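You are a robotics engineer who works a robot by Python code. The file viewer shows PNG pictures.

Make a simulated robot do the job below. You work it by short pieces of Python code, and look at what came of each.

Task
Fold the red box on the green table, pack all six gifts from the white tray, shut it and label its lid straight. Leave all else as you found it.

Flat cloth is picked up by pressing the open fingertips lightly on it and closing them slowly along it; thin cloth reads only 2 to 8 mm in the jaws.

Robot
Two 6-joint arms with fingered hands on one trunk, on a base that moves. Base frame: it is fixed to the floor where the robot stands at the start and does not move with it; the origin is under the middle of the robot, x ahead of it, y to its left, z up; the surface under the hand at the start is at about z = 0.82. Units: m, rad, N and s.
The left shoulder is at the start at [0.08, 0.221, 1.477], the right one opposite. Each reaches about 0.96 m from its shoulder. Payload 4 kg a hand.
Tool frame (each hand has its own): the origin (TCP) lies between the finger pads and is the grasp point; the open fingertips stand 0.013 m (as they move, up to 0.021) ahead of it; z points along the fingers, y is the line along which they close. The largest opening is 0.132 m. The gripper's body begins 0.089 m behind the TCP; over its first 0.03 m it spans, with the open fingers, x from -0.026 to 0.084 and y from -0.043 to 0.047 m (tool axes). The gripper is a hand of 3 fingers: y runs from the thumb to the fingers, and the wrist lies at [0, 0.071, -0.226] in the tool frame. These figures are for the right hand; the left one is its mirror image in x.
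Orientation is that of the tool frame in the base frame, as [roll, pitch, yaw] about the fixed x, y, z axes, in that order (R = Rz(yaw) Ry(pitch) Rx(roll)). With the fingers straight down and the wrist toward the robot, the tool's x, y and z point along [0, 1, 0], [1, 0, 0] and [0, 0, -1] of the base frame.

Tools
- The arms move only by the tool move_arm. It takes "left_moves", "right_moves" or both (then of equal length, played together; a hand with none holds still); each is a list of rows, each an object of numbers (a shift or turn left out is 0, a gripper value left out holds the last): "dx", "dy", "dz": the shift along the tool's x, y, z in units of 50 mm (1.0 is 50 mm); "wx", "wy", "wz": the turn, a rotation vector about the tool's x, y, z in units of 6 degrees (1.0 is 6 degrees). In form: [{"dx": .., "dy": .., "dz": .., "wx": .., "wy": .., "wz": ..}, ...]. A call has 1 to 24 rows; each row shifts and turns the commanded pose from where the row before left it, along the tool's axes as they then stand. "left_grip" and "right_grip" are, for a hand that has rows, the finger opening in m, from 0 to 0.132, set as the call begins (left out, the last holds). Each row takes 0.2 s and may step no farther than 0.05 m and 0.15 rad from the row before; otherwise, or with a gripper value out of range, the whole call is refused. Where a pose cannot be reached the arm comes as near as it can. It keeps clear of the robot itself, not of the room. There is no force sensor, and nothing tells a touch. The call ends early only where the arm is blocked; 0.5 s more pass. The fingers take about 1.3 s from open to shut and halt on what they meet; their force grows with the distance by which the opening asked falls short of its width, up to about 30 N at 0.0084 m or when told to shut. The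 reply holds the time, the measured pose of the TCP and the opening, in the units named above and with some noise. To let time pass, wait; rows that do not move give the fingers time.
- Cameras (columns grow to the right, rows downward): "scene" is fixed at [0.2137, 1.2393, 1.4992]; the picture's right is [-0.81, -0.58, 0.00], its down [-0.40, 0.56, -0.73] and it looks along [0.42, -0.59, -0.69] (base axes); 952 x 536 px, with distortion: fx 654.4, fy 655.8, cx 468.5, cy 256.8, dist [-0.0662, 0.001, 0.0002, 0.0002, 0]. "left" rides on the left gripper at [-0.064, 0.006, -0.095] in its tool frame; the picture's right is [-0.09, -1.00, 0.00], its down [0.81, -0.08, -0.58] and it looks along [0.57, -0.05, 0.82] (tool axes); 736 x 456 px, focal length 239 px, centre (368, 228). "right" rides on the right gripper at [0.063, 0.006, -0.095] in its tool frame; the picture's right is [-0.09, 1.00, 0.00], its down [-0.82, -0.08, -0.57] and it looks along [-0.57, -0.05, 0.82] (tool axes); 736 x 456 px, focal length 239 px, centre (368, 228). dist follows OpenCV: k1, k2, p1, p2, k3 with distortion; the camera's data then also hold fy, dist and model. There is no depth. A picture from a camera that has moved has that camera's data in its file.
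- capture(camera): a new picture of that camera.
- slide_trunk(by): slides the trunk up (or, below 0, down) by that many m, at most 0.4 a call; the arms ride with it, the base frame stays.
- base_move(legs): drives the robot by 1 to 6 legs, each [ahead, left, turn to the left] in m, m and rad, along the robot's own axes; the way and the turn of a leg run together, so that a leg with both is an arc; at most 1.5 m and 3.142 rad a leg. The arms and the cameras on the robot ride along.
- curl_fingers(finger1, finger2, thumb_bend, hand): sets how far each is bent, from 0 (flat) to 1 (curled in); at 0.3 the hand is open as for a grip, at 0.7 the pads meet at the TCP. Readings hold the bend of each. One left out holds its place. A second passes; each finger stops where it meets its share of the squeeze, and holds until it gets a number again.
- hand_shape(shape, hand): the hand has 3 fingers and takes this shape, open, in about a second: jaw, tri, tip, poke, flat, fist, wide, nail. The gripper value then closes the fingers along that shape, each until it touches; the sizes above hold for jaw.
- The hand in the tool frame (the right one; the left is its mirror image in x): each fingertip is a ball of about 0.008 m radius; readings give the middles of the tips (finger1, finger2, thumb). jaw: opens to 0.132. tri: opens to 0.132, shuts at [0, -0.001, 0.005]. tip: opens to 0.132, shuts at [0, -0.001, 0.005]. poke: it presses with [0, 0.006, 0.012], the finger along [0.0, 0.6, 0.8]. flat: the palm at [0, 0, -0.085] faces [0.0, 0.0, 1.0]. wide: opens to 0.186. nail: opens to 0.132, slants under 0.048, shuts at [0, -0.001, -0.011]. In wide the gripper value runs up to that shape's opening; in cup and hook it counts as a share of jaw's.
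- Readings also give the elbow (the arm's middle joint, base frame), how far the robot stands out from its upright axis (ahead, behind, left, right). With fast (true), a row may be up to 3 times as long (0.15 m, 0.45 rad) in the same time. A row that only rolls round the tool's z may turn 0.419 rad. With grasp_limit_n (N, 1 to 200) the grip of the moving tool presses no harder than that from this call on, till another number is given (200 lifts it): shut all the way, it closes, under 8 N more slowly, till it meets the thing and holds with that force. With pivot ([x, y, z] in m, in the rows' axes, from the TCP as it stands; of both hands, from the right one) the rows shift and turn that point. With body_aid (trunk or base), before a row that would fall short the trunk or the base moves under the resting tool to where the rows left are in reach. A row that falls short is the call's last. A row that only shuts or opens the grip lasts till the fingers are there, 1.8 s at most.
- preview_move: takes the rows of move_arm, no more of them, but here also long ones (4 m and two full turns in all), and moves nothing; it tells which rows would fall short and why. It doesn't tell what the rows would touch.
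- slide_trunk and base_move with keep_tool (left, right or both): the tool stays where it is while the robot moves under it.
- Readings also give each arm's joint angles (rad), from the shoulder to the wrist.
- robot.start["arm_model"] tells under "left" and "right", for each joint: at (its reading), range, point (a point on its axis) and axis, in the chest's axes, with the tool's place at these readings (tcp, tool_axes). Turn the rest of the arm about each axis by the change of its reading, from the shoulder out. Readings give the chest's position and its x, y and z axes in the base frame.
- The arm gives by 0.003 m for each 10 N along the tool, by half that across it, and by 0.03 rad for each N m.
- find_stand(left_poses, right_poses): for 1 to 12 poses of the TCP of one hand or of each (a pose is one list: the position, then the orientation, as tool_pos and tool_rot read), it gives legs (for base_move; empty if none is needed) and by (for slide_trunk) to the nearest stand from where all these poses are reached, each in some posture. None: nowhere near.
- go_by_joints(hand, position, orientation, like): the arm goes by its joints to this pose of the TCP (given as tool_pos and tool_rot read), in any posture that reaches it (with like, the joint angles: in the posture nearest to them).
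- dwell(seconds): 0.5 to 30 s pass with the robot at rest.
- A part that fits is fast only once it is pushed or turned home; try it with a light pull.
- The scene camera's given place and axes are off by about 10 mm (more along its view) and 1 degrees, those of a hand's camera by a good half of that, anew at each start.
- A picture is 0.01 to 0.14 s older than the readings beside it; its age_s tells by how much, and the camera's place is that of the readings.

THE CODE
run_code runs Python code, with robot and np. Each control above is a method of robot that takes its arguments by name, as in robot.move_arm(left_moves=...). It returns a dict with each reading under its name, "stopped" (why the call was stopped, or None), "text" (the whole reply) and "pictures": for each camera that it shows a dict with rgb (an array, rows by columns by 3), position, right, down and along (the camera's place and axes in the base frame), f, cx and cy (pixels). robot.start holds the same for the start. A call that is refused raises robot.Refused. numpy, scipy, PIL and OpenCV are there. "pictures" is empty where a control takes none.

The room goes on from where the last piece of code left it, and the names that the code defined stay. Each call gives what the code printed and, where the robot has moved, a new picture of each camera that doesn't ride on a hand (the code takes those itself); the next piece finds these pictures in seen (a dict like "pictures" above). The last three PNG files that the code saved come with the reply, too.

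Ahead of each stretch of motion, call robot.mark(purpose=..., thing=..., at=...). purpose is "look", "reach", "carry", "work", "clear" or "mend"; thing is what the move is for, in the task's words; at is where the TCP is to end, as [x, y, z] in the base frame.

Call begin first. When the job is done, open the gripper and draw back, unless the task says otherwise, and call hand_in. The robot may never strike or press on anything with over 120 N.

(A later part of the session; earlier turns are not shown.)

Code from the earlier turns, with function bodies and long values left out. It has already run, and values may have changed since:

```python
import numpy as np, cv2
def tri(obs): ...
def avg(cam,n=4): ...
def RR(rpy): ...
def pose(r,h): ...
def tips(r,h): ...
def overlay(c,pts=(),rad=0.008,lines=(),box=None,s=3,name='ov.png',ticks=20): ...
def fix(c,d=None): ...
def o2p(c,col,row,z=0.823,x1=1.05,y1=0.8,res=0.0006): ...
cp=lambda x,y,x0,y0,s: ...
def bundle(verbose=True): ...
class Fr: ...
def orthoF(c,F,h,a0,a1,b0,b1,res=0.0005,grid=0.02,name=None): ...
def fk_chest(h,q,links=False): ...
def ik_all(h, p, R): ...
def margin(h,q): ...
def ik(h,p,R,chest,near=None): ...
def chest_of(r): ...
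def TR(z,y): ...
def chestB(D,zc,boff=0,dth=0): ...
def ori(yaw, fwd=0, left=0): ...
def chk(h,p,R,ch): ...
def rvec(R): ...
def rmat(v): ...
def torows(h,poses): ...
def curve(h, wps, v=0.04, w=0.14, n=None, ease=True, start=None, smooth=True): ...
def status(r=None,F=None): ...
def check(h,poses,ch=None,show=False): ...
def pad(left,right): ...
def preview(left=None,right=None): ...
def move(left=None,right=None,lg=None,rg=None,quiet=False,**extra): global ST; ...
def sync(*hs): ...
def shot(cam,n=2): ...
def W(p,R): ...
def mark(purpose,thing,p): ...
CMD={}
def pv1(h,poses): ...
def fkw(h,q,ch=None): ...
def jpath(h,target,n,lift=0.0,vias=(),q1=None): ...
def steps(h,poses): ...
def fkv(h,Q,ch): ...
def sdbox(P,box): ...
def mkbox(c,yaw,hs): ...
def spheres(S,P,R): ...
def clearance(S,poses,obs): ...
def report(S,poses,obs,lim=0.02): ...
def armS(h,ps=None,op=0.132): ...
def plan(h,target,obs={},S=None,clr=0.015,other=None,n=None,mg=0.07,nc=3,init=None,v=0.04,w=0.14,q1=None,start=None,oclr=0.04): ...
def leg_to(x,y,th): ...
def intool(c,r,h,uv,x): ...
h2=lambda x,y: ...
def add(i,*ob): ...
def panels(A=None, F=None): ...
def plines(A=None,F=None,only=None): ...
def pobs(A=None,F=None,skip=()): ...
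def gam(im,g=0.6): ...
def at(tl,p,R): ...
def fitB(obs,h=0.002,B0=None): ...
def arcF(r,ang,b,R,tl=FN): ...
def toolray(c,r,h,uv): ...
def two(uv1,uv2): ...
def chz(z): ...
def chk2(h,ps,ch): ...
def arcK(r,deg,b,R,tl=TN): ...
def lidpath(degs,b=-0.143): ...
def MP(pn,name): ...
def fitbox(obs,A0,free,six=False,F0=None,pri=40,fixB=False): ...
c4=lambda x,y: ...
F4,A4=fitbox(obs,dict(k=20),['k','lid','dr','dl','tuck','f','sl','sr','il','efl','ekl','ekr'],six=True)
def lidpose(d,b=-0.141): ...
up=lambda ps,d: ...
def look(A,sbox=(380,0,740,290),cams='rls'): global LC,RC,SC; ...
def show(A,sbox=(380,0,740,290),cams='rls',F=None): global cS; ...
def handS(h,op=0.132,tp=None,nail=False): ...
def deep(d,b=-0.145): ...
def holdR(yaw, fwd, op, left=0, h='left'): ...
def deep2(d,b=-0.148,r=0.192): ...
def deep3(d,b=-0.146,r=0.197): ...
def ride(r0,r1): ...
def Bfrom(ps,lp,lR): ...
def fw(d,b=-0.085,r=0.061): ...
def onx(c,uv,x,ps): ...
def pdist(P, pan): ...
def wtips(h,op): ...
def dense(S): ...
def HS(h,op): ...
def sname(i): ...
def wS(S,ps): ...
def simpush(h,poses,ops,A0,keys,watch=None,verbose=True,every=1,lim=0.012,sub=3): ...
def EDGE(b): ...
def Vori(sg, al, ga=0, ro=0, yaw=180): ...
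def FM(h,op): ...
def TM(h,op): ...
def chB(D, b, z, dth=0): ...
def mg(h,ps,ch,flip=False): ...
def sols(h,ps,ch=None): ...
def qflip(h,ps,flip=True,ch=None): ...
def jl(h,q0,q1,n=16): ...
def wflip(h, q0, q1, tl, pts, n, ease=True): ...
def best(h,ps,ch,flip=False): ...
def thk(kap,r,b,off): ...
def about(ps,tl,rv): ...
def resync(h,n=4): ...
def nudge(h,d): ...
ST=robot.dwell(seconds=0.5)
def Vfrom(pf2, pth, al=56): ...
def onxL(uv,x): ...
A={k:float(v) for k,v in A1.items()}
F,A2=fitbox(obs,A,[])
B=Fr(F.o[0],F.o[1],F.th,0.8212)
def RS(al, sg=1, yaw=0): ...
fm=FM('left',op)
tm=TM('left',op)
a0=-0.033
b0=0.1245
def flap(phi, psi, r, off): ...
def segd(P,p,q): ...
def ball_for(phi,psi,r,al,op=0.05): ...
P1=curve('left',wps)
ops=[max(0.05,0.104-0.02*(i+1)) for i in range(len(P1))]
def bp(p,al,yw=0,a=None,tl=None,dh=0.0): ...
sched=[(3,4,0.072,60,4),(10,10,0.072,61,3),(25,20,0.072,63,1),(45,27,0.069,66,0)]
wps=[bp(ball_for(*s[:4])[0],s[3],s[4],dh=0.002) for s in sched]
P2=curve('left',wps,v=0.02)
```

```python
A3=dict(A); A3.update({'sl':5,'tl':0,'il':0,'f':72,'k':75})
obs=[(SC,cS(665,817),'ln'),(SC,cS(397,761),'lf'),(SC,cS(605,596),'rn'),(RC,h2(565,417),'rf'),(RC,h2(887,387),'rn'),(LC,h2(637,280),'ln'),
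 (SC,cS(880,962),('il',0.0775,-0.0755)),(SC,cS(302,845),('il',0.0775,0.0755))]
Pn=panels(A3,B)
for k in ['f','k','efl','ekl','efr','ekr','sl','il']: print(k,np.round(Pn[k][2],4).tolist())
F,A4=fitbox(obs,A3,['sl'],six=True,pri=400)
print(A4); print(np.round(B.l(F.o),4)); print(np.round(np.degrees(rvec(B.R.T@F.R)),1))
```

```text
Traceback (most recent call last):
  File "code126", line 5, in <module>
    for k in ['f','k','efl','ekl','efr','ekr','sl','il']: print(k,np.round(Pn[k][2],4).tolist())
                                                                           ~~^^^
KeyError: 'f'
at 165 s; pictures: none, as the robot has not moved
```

```python
for k in Pn: print(k,np.round(Pn[k][2],4)[:,:2].tolist())
F,A4=fitbox(obs,A3,['sl'],six=True,pri=400)
print(A4); print(np.round(B.l(F.o),4)); print(np.round(np.degrees(rvec(B.R.T@F.R)),1))
```

```text
base [[-0.081, -0.1225], [0.081, -0.1225], [0.081, 0.1225], [-0.081, 0.1225]]
front [[0.0, -0.1215], [0.078, -0.1215], [0.078, 0.1215], [0.0, 0.1215]]
back [[0.0, -0.1215], [0.079, -0.1215], [0.079, 0.1215], [0.0, 0.1215]]
efl [[0.0, 0.0035], [0.077, 0.0035], [0.077, 0.059], [0.052, 0.072], [0.0, 0.076]]
efr [[0.0, -0.0035], [0.077, -0.0035], [0.077, -0.059], [0.052, -0.072], [0.0, -0.076]]
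ekl [[0.0, -0.0035], [0.077, -0.0035], [0.077, -0.059], [0.052, -0.072], [0.0, -0.076]]
ekr [[0.0, 0.0035], [0.077, 0.0035], [0.077, 0.059], [0.052, 0.072], [0.0, 0.076]]
lid [[0.0, -0.1135], [0.158, -0.1135], [0.158, 0.1135], [0.0, 0.1135]]
tuck [[0.0, -0.111], [0.055, -0.109], [0.066, -0.104], [0.071, -0.09], [0.071, 0.09], [0.066, 0.104], [0.055, 0.109], [0.0, 0.111]]
dl [[0.0, 0.0], [0.027, -0.011], [0.05, -0.035], [0.07, -0.067], [0.07, -0.125], [0.0, -0.149]]
sl [[0.0, -0.082], [0.08, -0.082], [0.08, 0.082], [0.0, 0.082]]
tl [[0.0, -0.078], [0.0055, -0.078], [0.0055, 0.078], [0.0, 0.078]]
il [[0.0, -0.078], [0.0775, -0.0755], [0.0775, 0.0755], [0.0, 0.078]]
dr [[0.0, 0.0], [0.027, 0.011], [0.05, 0.035], [0.07, 0.067], [0.07, 0.125], [0.0, 0.149]]
sr [[0.0, -0.082], [0.08, -0.082], [0.08, 0.082], [0.0, 0.082]]
tr [[0.0, -0.078], [0.0055, -0.078], [0.0055, 0.078], [0.0, 0.078]]
ir [[0.0, -0.078], [0.0775, -0.0755], [0.0775, 0.0755], [0.0, 0.078]]
Fr(0.3506,0.4597,18.44 deg) h,roll,pitch 0.0558 [19.8  0.1] {'k': 75.0, 'lid': 3.5, 'f': 72.0, 'efr': 72.4, 'ekr': 78.8, 'efl': 100.0, 'ekl': 100.0, 'sl': 1.7, 'tl': 0.0, 'il': 0.0}
  res [  1.7   1.4   3.7   1.9   0.4   1.4 149.9 148.7]
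{'k': 75, 'lid': 3.45862711602852, 'f': 72, 'efr': 72.43361317528634, 'ekr': 78.83457236572805, 'efl': 100, 'ekl': 100, 'sl': np.float64(1.699786344437698), 'tl': 0, 'il': 0}
[0.0031 0.0068 0.0558]
[19.8  0.1  0.2]
at 165 s; pictures: none, as the robot has not moved
```

```python
A.update({'sl':0,'tl':0,'il':0})
Z=np.zeros(3)
wps=[bp((0.258,0.07),63,1),bp((0.280,0.015),61,3),bp((0.286,-0.016),60,4),bp((0.297,-0.018),61,5),bp((0.305,0.0),65,5),bp((0.296,0.024),71,5),bp((0.264,0.002),75,5,tl=Z)]
P3=curve('left',wps,v=0.025)
check('left',P3)
r=simpush('left',P3[8:],[0.05]*len(P3[8:]),A,[],every=1,lim=0.02)
```

```text
left 12 rows; margins [0.3  0.35 0.4  0.46 0.53 0.61 0.7  0.7  0.64 0.6  0.6  0.6 ] max dq 0.13 end q [ 0.63  0.31  0.83  0.58 -1.41 -2.11]
0 {} {} ['il:f1@0 12']
1 {} {} ['il:f1@0 18']
2 {} {} []
3 {} {} []
at 165 s; pictures: none, as the robot has not moved
```

```python
wps=[bp((0.258,0.07),63,1),bp((0.280,0.015),61,3),bp((0.287,-0.016),60,4),bp((0.302,-0.018),61,5),bp((0.311,0.0),65,5),bp((0.304,0.028),72,5)]
P3=curve('left',wps,v=0.018)
check('left',P3)
mark('mend','left side wall of the red box',P3[-1][0])
move(left=P3)
look(A,(560,80,920,470))
```

```text
left 14 rows; margins [0.3  0.33 0.36 0.4  0.44 0.49 0.54 0.59 0.66 0.72 0.68 0.68 0.62 0.6 ] max dq 0.09 end q [ 0.72  0.38  0.73  0.5  -1.41 -2.18]
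left tcp [-0.0348  0.3201 -0.0034] err [-0.5  1.3 -2. ] [-0.   0.4  0.3] open 0.0502 wide q [ 0.72  0.38  0.74  0.5  -1.4  -2.18]
   tips [[-0.0457, 0.3045, 0.0255], [-0.0212, 0.3065, 0.0266], [-0.0358, 0.3272, -0.0374]]
right tcp [-0.0014 -0.115   0.0304] err [0.  1.5 0. ] [ 0.1  0.3 -0. ] open 0.1792 wide q [ 0.13  0.43  0.72 -1.84  1.02 -0.63]
   tips [[-0.0987, -0.1343, 0.027], [-0.0992, -0.1202, 0.0469], [0.0991, -0.1209, 0.0363]]
t 168.7 stopped None chest z 1.4763
at 169 s; pictures: scene, r.png, l.png, s.png
```

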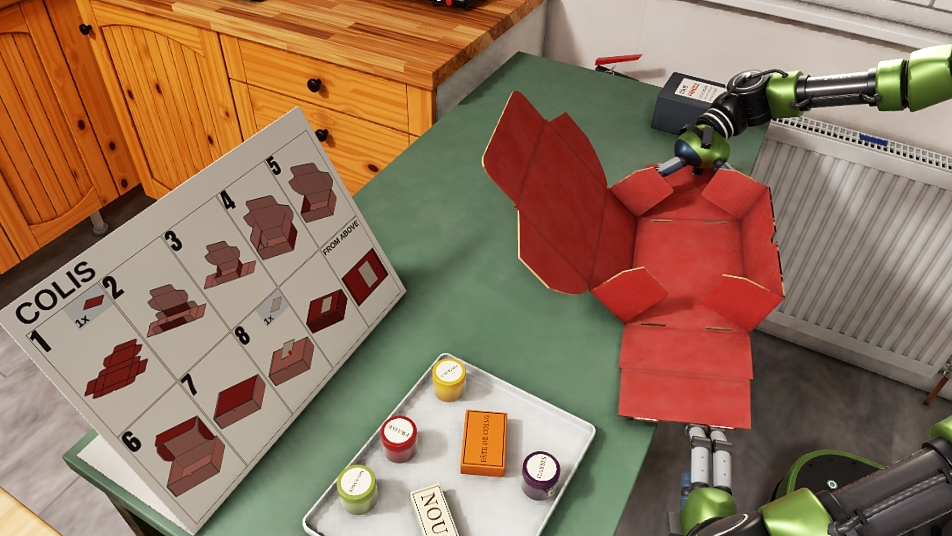

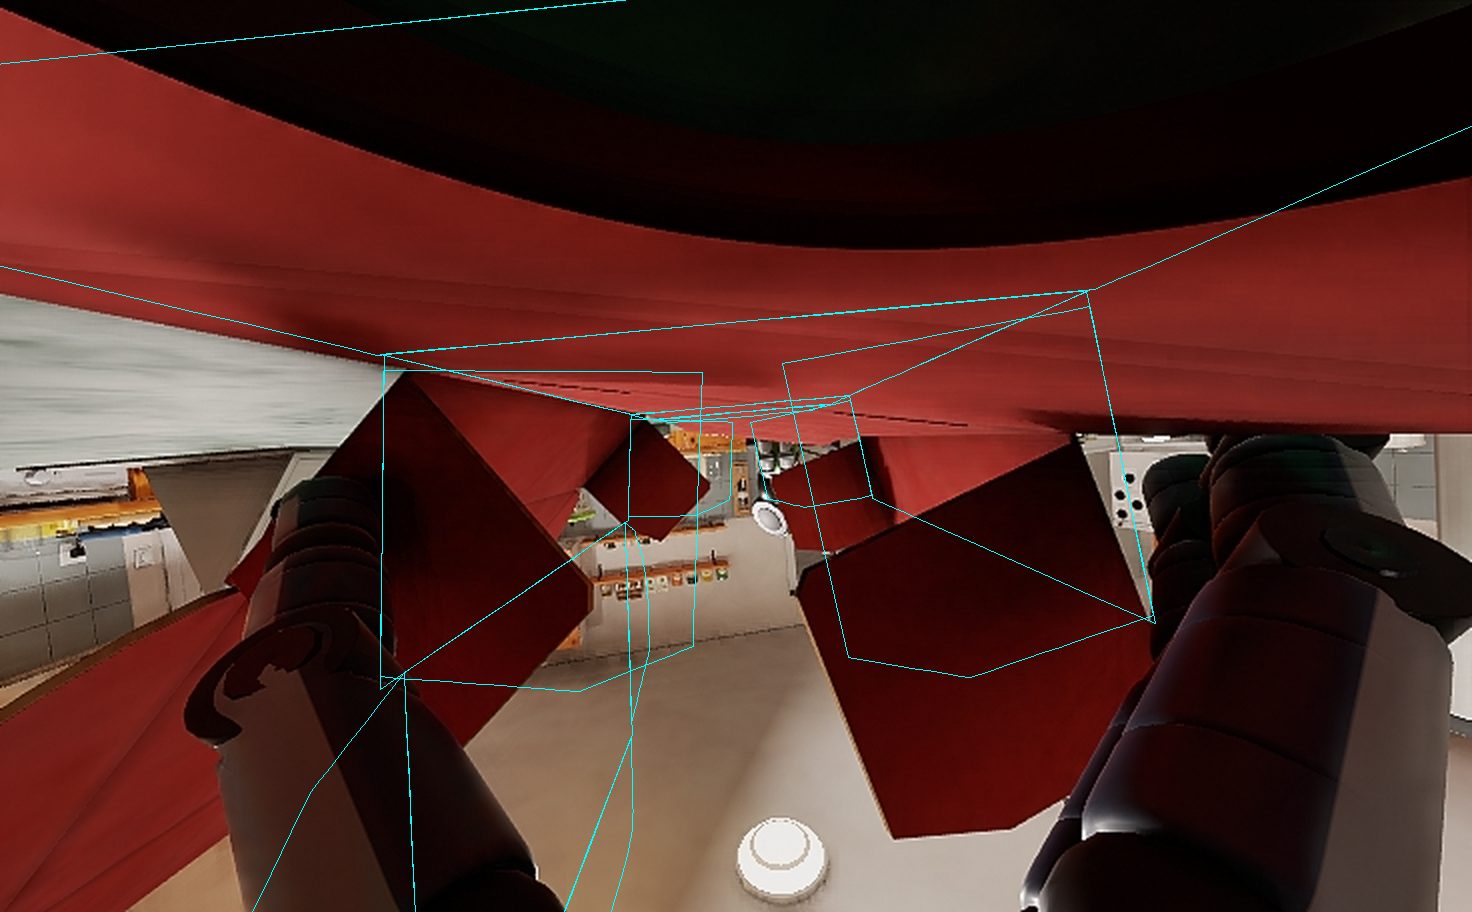

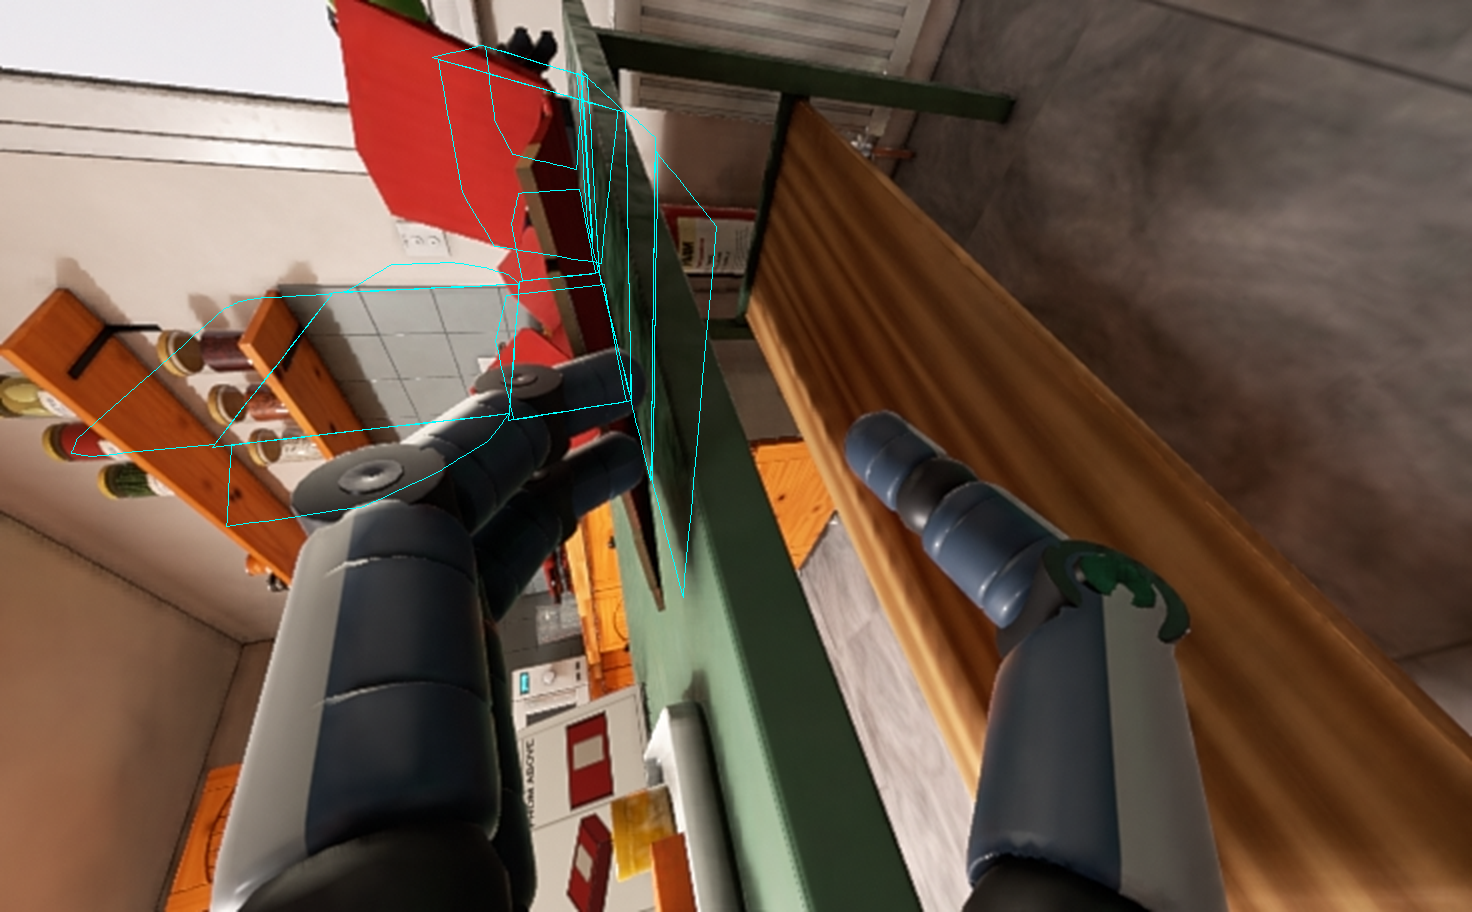

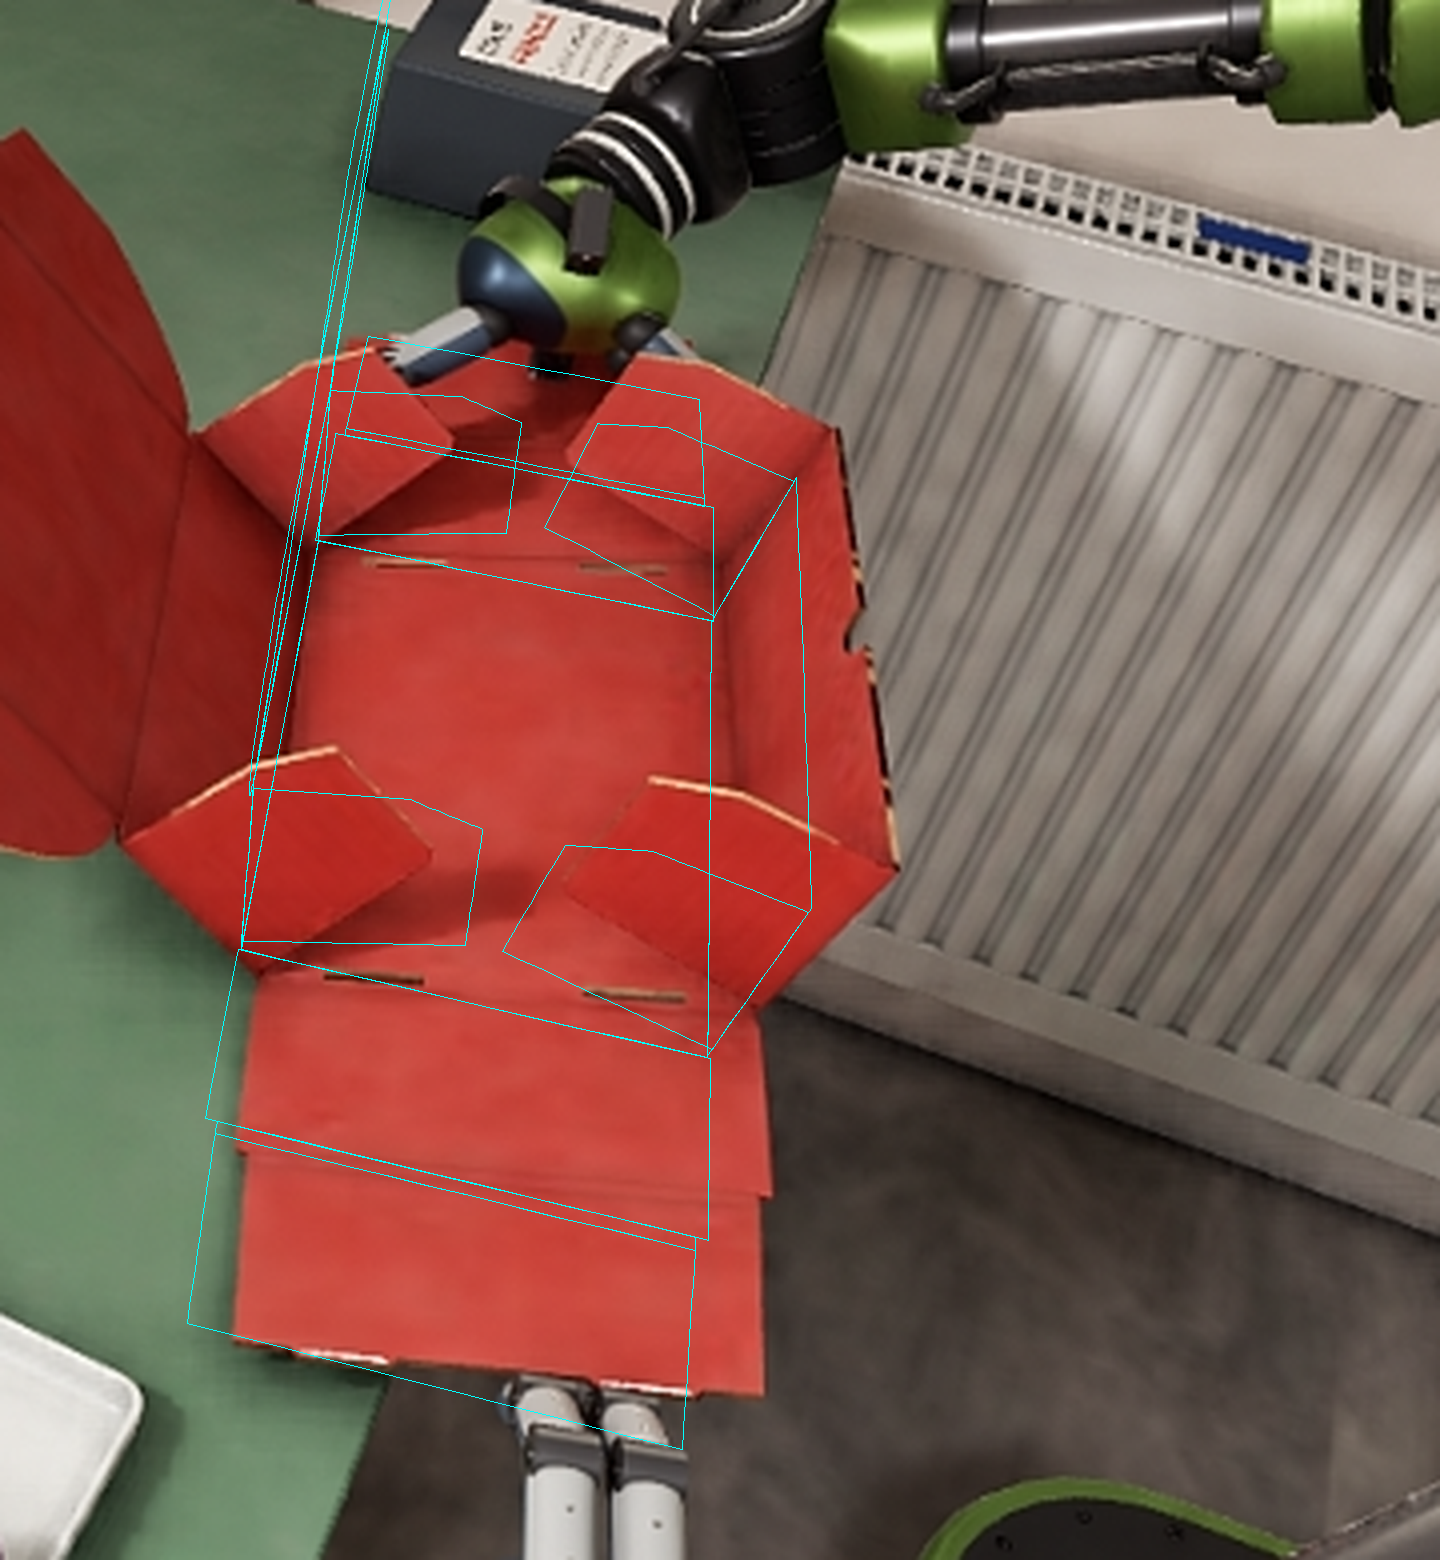

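```python
A3=dict(A); A3.update({'sl':0,'tl':0,'il':0,'f':55,'k':50})
obs=[(SC,cS(633,996),'ln'),(SC,cS(374,979),'lf'),(SC,cS(623,569),'rn'),(SC,cS(404,563),'rf'),(RC,h2(562,386),'rf'),(RC,h2(897,418),'rn'),
 (SC,cS(764,1393),('il',0.0775,0.0755)),(SC,cS(234,1342),('il',0.0775,-0.0755)),
 (SC,cS(897,868),('front',0.078,-0.1215)),(SC,cS(836,428),('front',0.078,0.1215)),(SC,cS(118,843),('back',0.079,0.1215)),(SC,cS(195,435),('back',0.079,-0.1215)),
 (LC,h2(662,607),('il',0.0775,-0.0755)),(LC,h2(522,168),('il',0.0775,0.0755))]
print(np.round([B.l(v) for v in Pn['front'][0]],3))
F,A4=fitbox(obs,A3,['f','k','sl'],six=True,pri=400)
print(np.round(B.l(F.o),4)); print(np.round(np.degrees(rvec(B.R.T@F.R)),1))
show(A4,(440,60,920,470),'rls',F)
print(np.round([F.l(np.array(p)) for p in ST['right_fingertips']],4) if 'right_fingertips' in ST else [k for k in ST])
```

```text
[[-0.081  0.122  0.001]
 [-0.105  0.121  0.076]
 [-0.105 -0.122  0.076]
 [-0.081 -0.122  0.001]]
Fr(0.3448,0.4600,20.55 deg) h,roll,pitch 0.0153 [-0.2 11.1] {'k': 52.7, 'lid': 3.5, 'f': 61.6, 'efr': 72.4, 'ekr': 78.8, 'efl': 100.0, 'ekl': 100.0, 'sl': 3.9, 'tl': 0.0, 'il': 0.0}
  res [0.4 0.4 0.5 0.3 1.1 0.7 1.7 1.  0.7 0.5 0.8 1.1 0.5 0.9]
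[-0.0023  0.0088  0.0153]
[-0.4 11.1  2.3]
[[-0.2663 -0.2192 -0.9165]
 [-0.2888 -0.2104 -0.9197]
 [-0.3462 -0.3999 -0.9346]]
at 169 s; pictures: r.png, l.png, s.png
```

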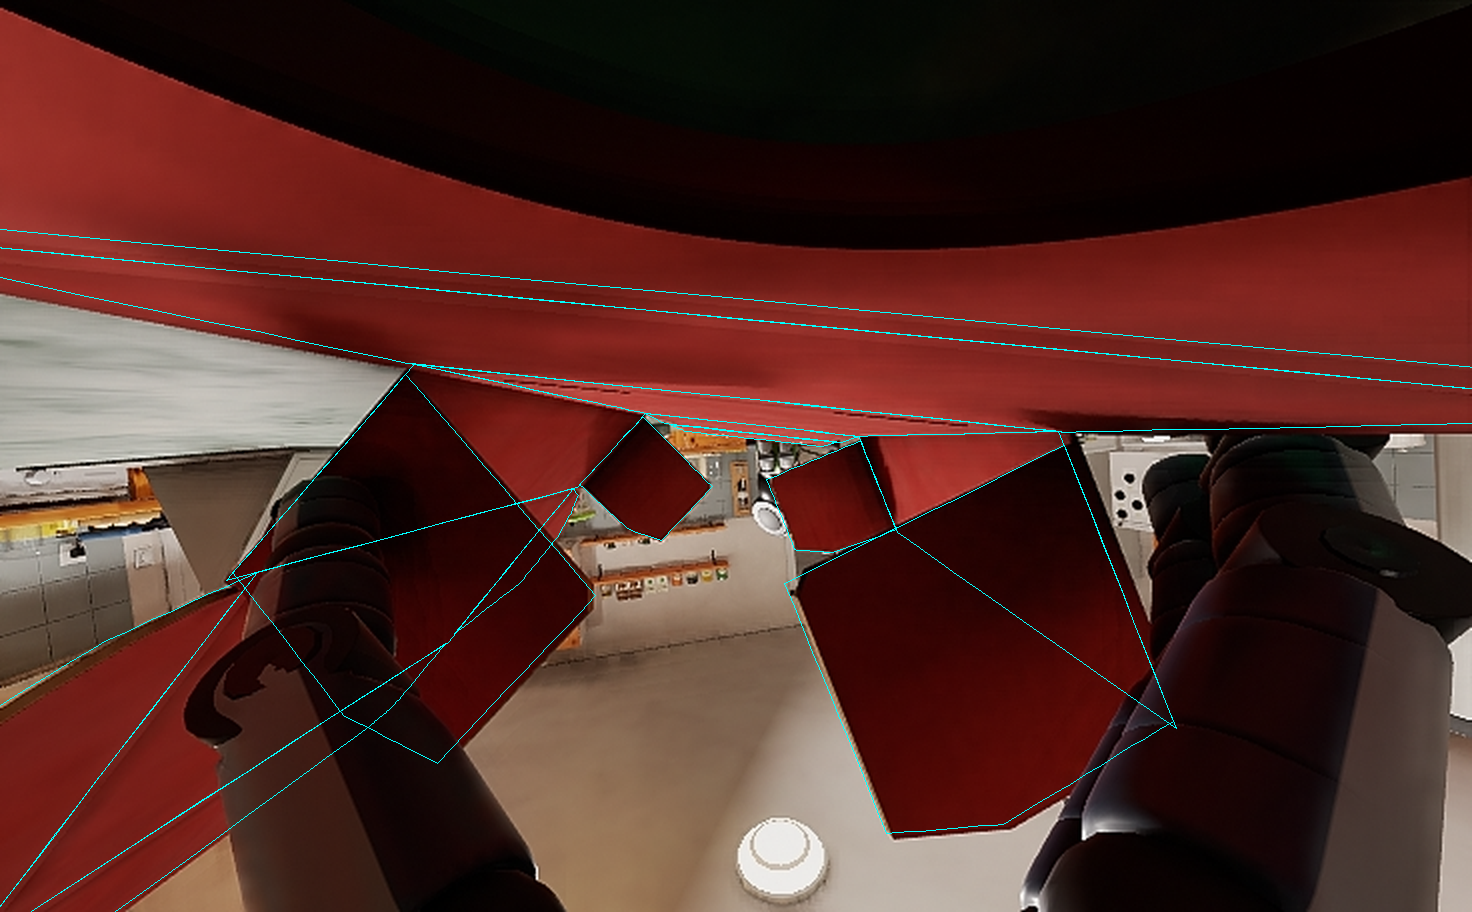

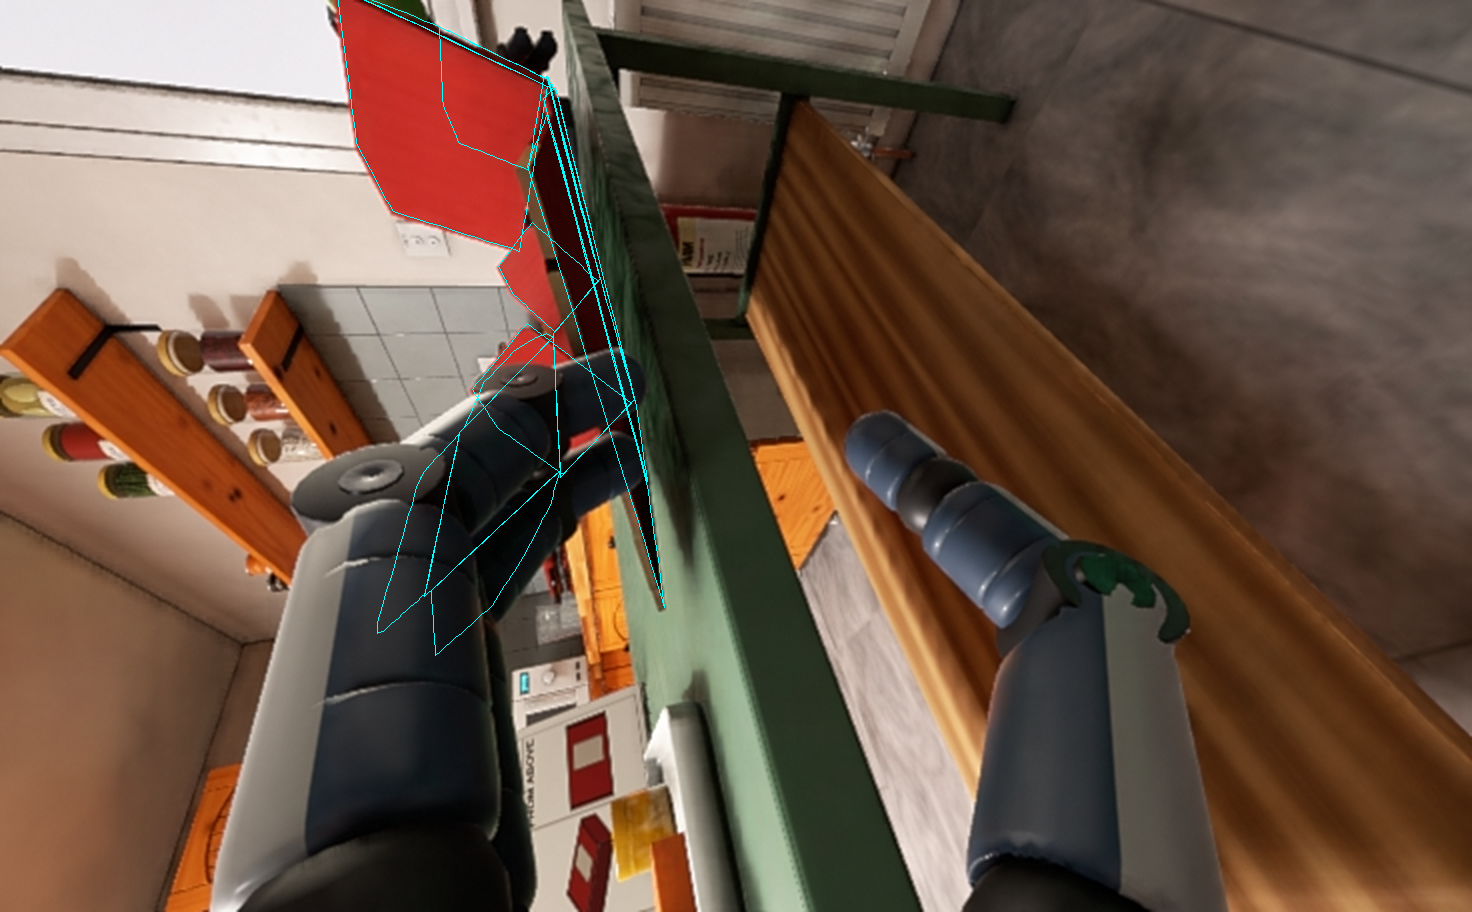

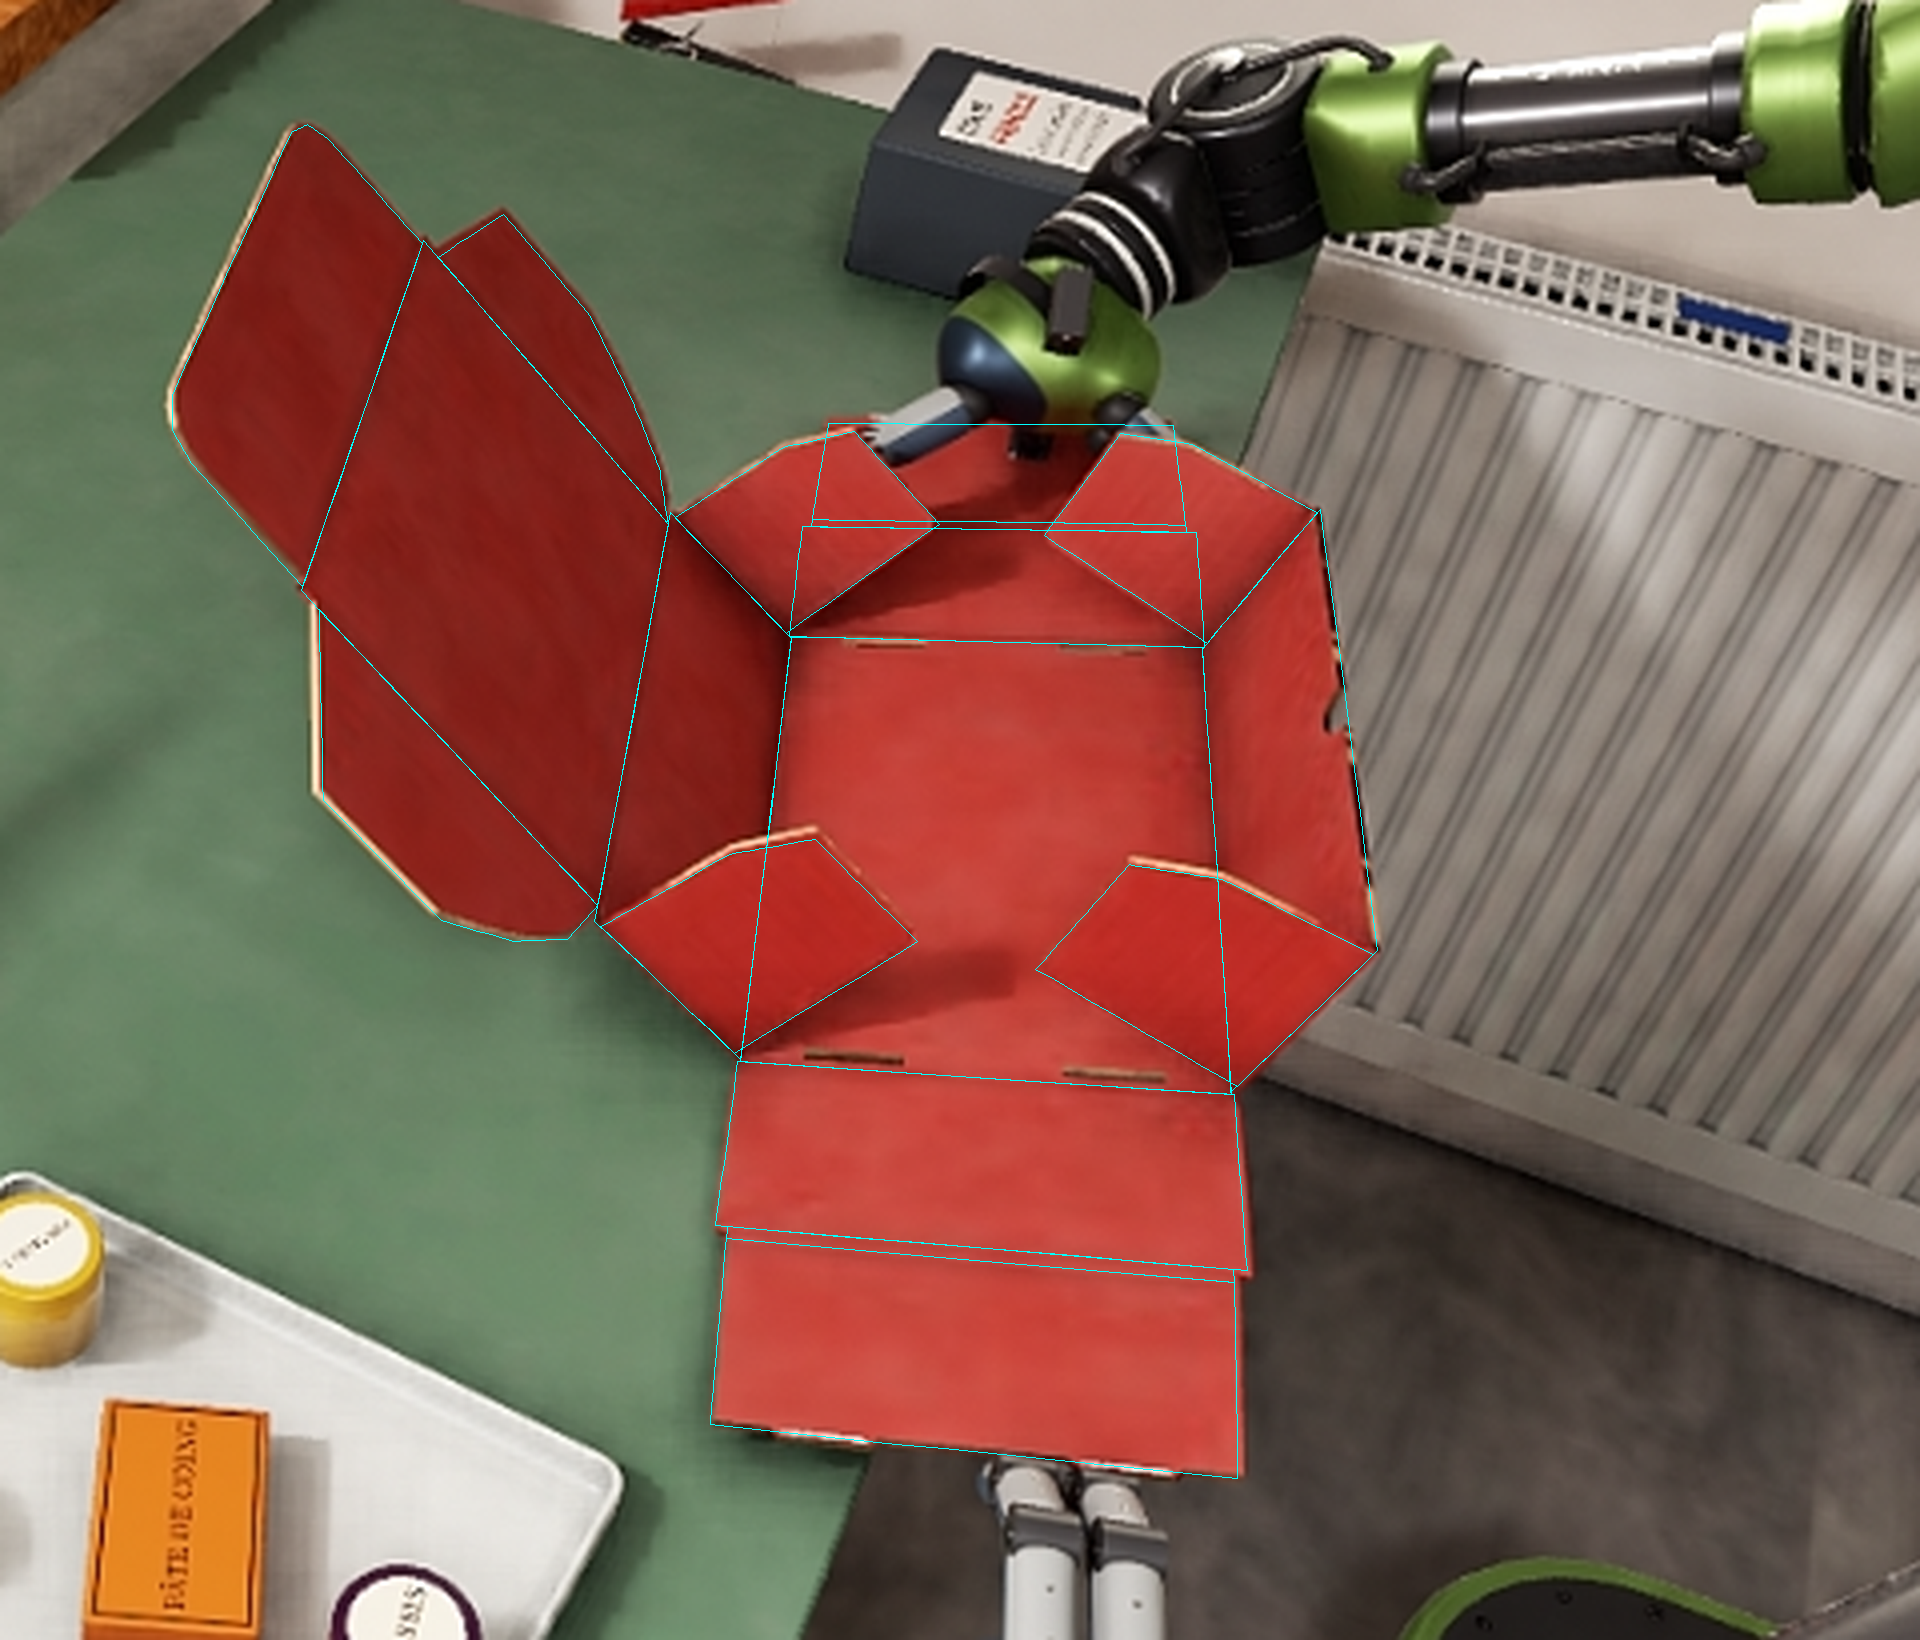

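```python
Fp=F; Ap=dict(A4)
Bold=B
o=Bold.w([-0.0038,0.0088,0])
B=Fr(o[0],o[1],np.radians(20.5),0.8212)
A=dict(A4); A.update({'sl':2,'k':53,'f':62})
status()
print([ (b,round(float(EDGE(b)),4)) for b in (-0.28,-0.12,0,0.13,0.2,0.29,0.42)])
ps=Vfrom(np.array([-0.11,-0.115,0.033]),np.array([0.09,-0.105,0.035]))
print(type(ps),[type(x) for x in ps],len(ps))
def tipsB(h,ps,op): return np.round([B.l(ps[0]+ps[1]@t) for t in wtips(h,op)],4)
try: print(tipsB('right',ps,0.186))
except Exception as e: print(e,ps)
print(np.round(B.R.T@CMD['right'][1],3))
S=HS('right',0.186); print(np.round(S[31:62:3],4)); print(np.round(S[62:93:3],4)); print(np.round(S[93:],4))
print(np.round(holdR(-90,0,0.095),3))
```

```text
left tcp [-0.0185  0.3123 -0.0034] err [-0.5  1.4 -2. ] [-0.   0.4  0.3] open 0.0502 wide q [ 0.72  0.38  0.74  0.5  -1.4  -2.18]
   tips [[-0.03, 0.2971, 0.0255], [-0.0054, 0.2982, 0.0266], [-0.0192, 0.3194, -0.0374]]
right tcp [-0.0026 -0.1238  0.0304] err [0.1 1.5 0. ] [ 0.1  0.3 -0. ] open 0.1792 wide q [ 0.13  0.43  0.72 -1.84  1.02 -0.63]
   tips [[-0.1006, -0.1392, 0.027], [-0.1005, -0.1251, 0.0469], [0.0976, -0.1338, 0.0363]]
t 168.7 stopped None chest z 1.4763
[(-0.28, -0.1046), (-0.12, -0.067), (0, -0.0389), (0.13, -0.0084), (0.2, 0.008), (0.29, 0.0291), (0.42, 0.0596)]
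<class 'tuple'> [<class 'numpy.ndarray'>, <class 'numpy.ndarray'>] 2
[[-0.1115 -0.1312  0.0146]
 [-0.1138 -0.1179  0.0345]
 [ 0.0882 -0.1072  0.037 ]]
[[-0.007 -1.    -0.004]
 [-0.544  0.001  0.839]
 [-0.839  0.008 -0.544]]
[[-0.013   0.032  -0.101   0.0115]
 [-0.0129  0.0414 -0.0912  0.0111]
 [-0.0128  0.0508 -0.0815  0.0107]
 [-0.0126  0.0603 -0.0717  0.0102]
 [-0.0125  0.0688 -0.0629  0.0099]
 [-0.0124  0.0752 -0.0534  0.0095]
 [-0.0123  0.0816 -0.0441  0.0092]
 [-0.0122  0.0874 -0.0356  0.0088]
 [-0.0122  0.0917 -0.0278  0.0086]
 [-0.0121  0.0961 -0.0199  0.0083]
 [-0.012   0.1005 -0.012   0.008 ]]
[[ 0.     -0.03   -0.097   0.0115]
 [ 0.     -0.0408 -0.0889  0.0111]
 [ 0.     -0.0517 -0.0807  0.0107]
 [ 0.     -0.0625 -0.0726  0.0102]
 [ 0.     -0.0724 -0.0652  0.0099]
 [ 0.     -0.0787 -0.0557  0.0095]
 [ 0.     -0.085  -0.0463  0.0092]
 [ 0.     -0.0908 -0.0378  0.0088]
 [ 0.     -0.0943 -0.0296  0.0086]
 [ 0.     -0.0979 -0.0213  0.0083]
 [ 0.     -0.1015 -0.013   0.008 ]]
[[ 0.     0.003 -0.126  0.041]
 [ 0.066  0.006 -0.105  0.021]
 [-0.022  0.015 -0.135  0.022]
 [ 0.     0.035 -0.175  0.038]
 [ 0.     0.071 -0.226  0.046]]
Traceback (most recent call last):
  File "code131", line 15, in <module>
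    print(np.round(holdR(-90,0,0.095),3))
          ~~~~~~~~^^^^^^^^^^^^^^^^^^^^^^
ValueError: setting an array element with a sequence. The requested array has an inhomogeneous shape after 1 dimensions. The detected shape was (2,) + inhomogeneous part.
at 169 s; pictures: none, as the robot has not moved
```

```python
print([ (np.round(j['range'],2).tolist()) for j in robot.start['arm_model']['right']['joints']] if 'joints' in robot.start['arm_model']['right'] else robot.start['arm_model']['right'].keys())
print(np.round(Vori(-1,56),2)); print(np.round(Vori(1,56),2))
ch=chest_of(ST)
for al in (0,15,25,35):
  for bt in (-0.04,0.0):
    for sg in (1,-1):
      R=Vori(sg,al)
      if R[1,2]<-1e-6 or (al==0 and sg==-1): continue
      ps=at(Z,[0.012,bt,0.012],R)
      print(al,bt,sg,best('right',ps,ch,True),'|',best('right',ps,ch,False))
print(holdR(-180,0,0.05,0,'right'))
```

```text
dict_keys(['at', 'range', 'point', 'axis', 'slides', 'tcp', 'tool_axes'])
[[-0.   -1.    0.  ]
 [-0.56  0.   -0.83]
 [ 0.83 -0.   -0.56]]
[[-0.   -1.    0.  ]
 [-0.56  0.    0.83]
 [-0.83  0.   -0.56]]
0 -0.04 1 [-0.45  0.31  1.16  2.94  0.79  0.32] m=-0.08 | [-0.45  0.31  1.16 -0.2  -0.79 -2.82] m=0.18
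0 0.0 1 [-0.52  0.35  1.11  2.87  0.8   0.43] m=-0.01 | [-0.52  0.35  1.11 -0.27 -0.8  -2.71] m=0.29
15 -0.04 1 [-0.33  0.29  1.17 -2.95  0.74  0.11] m=-0.09 | [-0.33  0.29  1.17  0.19 -0.74 -3.03] m=-0.03
15 0.0 1 [-0.41  0.31  1.14 -3.03  0.72  0.23] m=-0.17 | [-0.41  0.31  1.14  0.11 -0.72 -2.91] m=0.09
25 -0.04 1 [-0.25  0.29  1.13 -2.66  0.72 -0.06] m=0.20 | [-0.25  0.29  1.13  0.48 -0.72  3.08] m=-0.08
25 0.0 1 [-0.33  0.3   1.11 -2.73  0.68  0.05] m=0.13 | [-0.33  0.3   1.11  0.41 -0.68 -3.09] m=-0.09
35 -0.04 1 [-0.18  0.31  1.04 -2.36  0.73 -0.24] m=0.50 | [-0.18  0.31  1.04  0.78 -0.73  2.9 ] m=0.11
35 0.0 1 [-0.26  0.31  1.04 -2.42  0.67 -0.15] m=0.45 | [-0.26  0.31  1.04  0.73 -0.67  2.99] m=0.01
(array([[ 0.    , -0.9999, -0.0157],
       [-1.    , -0.    , -0.    ],
       [ 0.    ,  0.0157, -0.9999]]), np.float64(0.0042335923287837186))
at 169 s; pictures: none, as the robot has not moved
```

```python
a0=-0.025
wl=[bp((0.302,0.045),72,3),bp((0.285,0.056),70,3),bp((0.262,0.048),68,3),bp((0.255,0.016),66,3)]
PL=curve('left',wl,v=0.014)
check('left',PL)
n=len(PL); print(n)
p0,R0=CMD['right']
def shiftB(ps,d): return (ps[0]+B.R@np.array(d),ps[1])
PR=[(p0,R0)]*(n-5)+curve('right',[shiftB((p0,R0),[0,-0.018,0.002]),shiftB((p0,R0),[0,-0.035,0.012])],n=5)
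mark('mend','red box (press it flat)',PL[-1][0])
move(left=PL,right=PR)
look(A,(440,60,920,470),'ls')
```

```text
left 8 rows; margins [0.57 0.51 0.48 0.48 0.5  0.54 0.58 0.61] max dq 0.11 end q [ 0.62  0.24  0.98  0.43 -1.4  -2.03]
8
left tcp [-0.0255  0.2738 -0.0116] err [0.4 1.  0.1] [0.1 0.6 0.1] open 0.0505 wide q [ 0.62  0.24  0.98  0.43 -1.4  -2.03]
   tips [[-0.0358, 0.2544, 0.0164], [-0.0122, 0.2566, 0.0167], [-0.0265, 0.2845, -0.0446]]
right tcp [-0.003  -0.1605  0.0414] err [-0.3 -0.2 -1. ] [0.1 0.3 0. ] open 0.1792 wide q [ 0.19  0.46  0.71 -1.87  1.08 -0.63]
   tips [[-0.1009, -0.176, 0.038], [-0.1008, -0.1619, 0.0579], [0.0972, -0.1704, 0.0473]]
t 170.7 stopped None chest z 1.4763
at 171 s; pictures: scene, l.png, s.png
```

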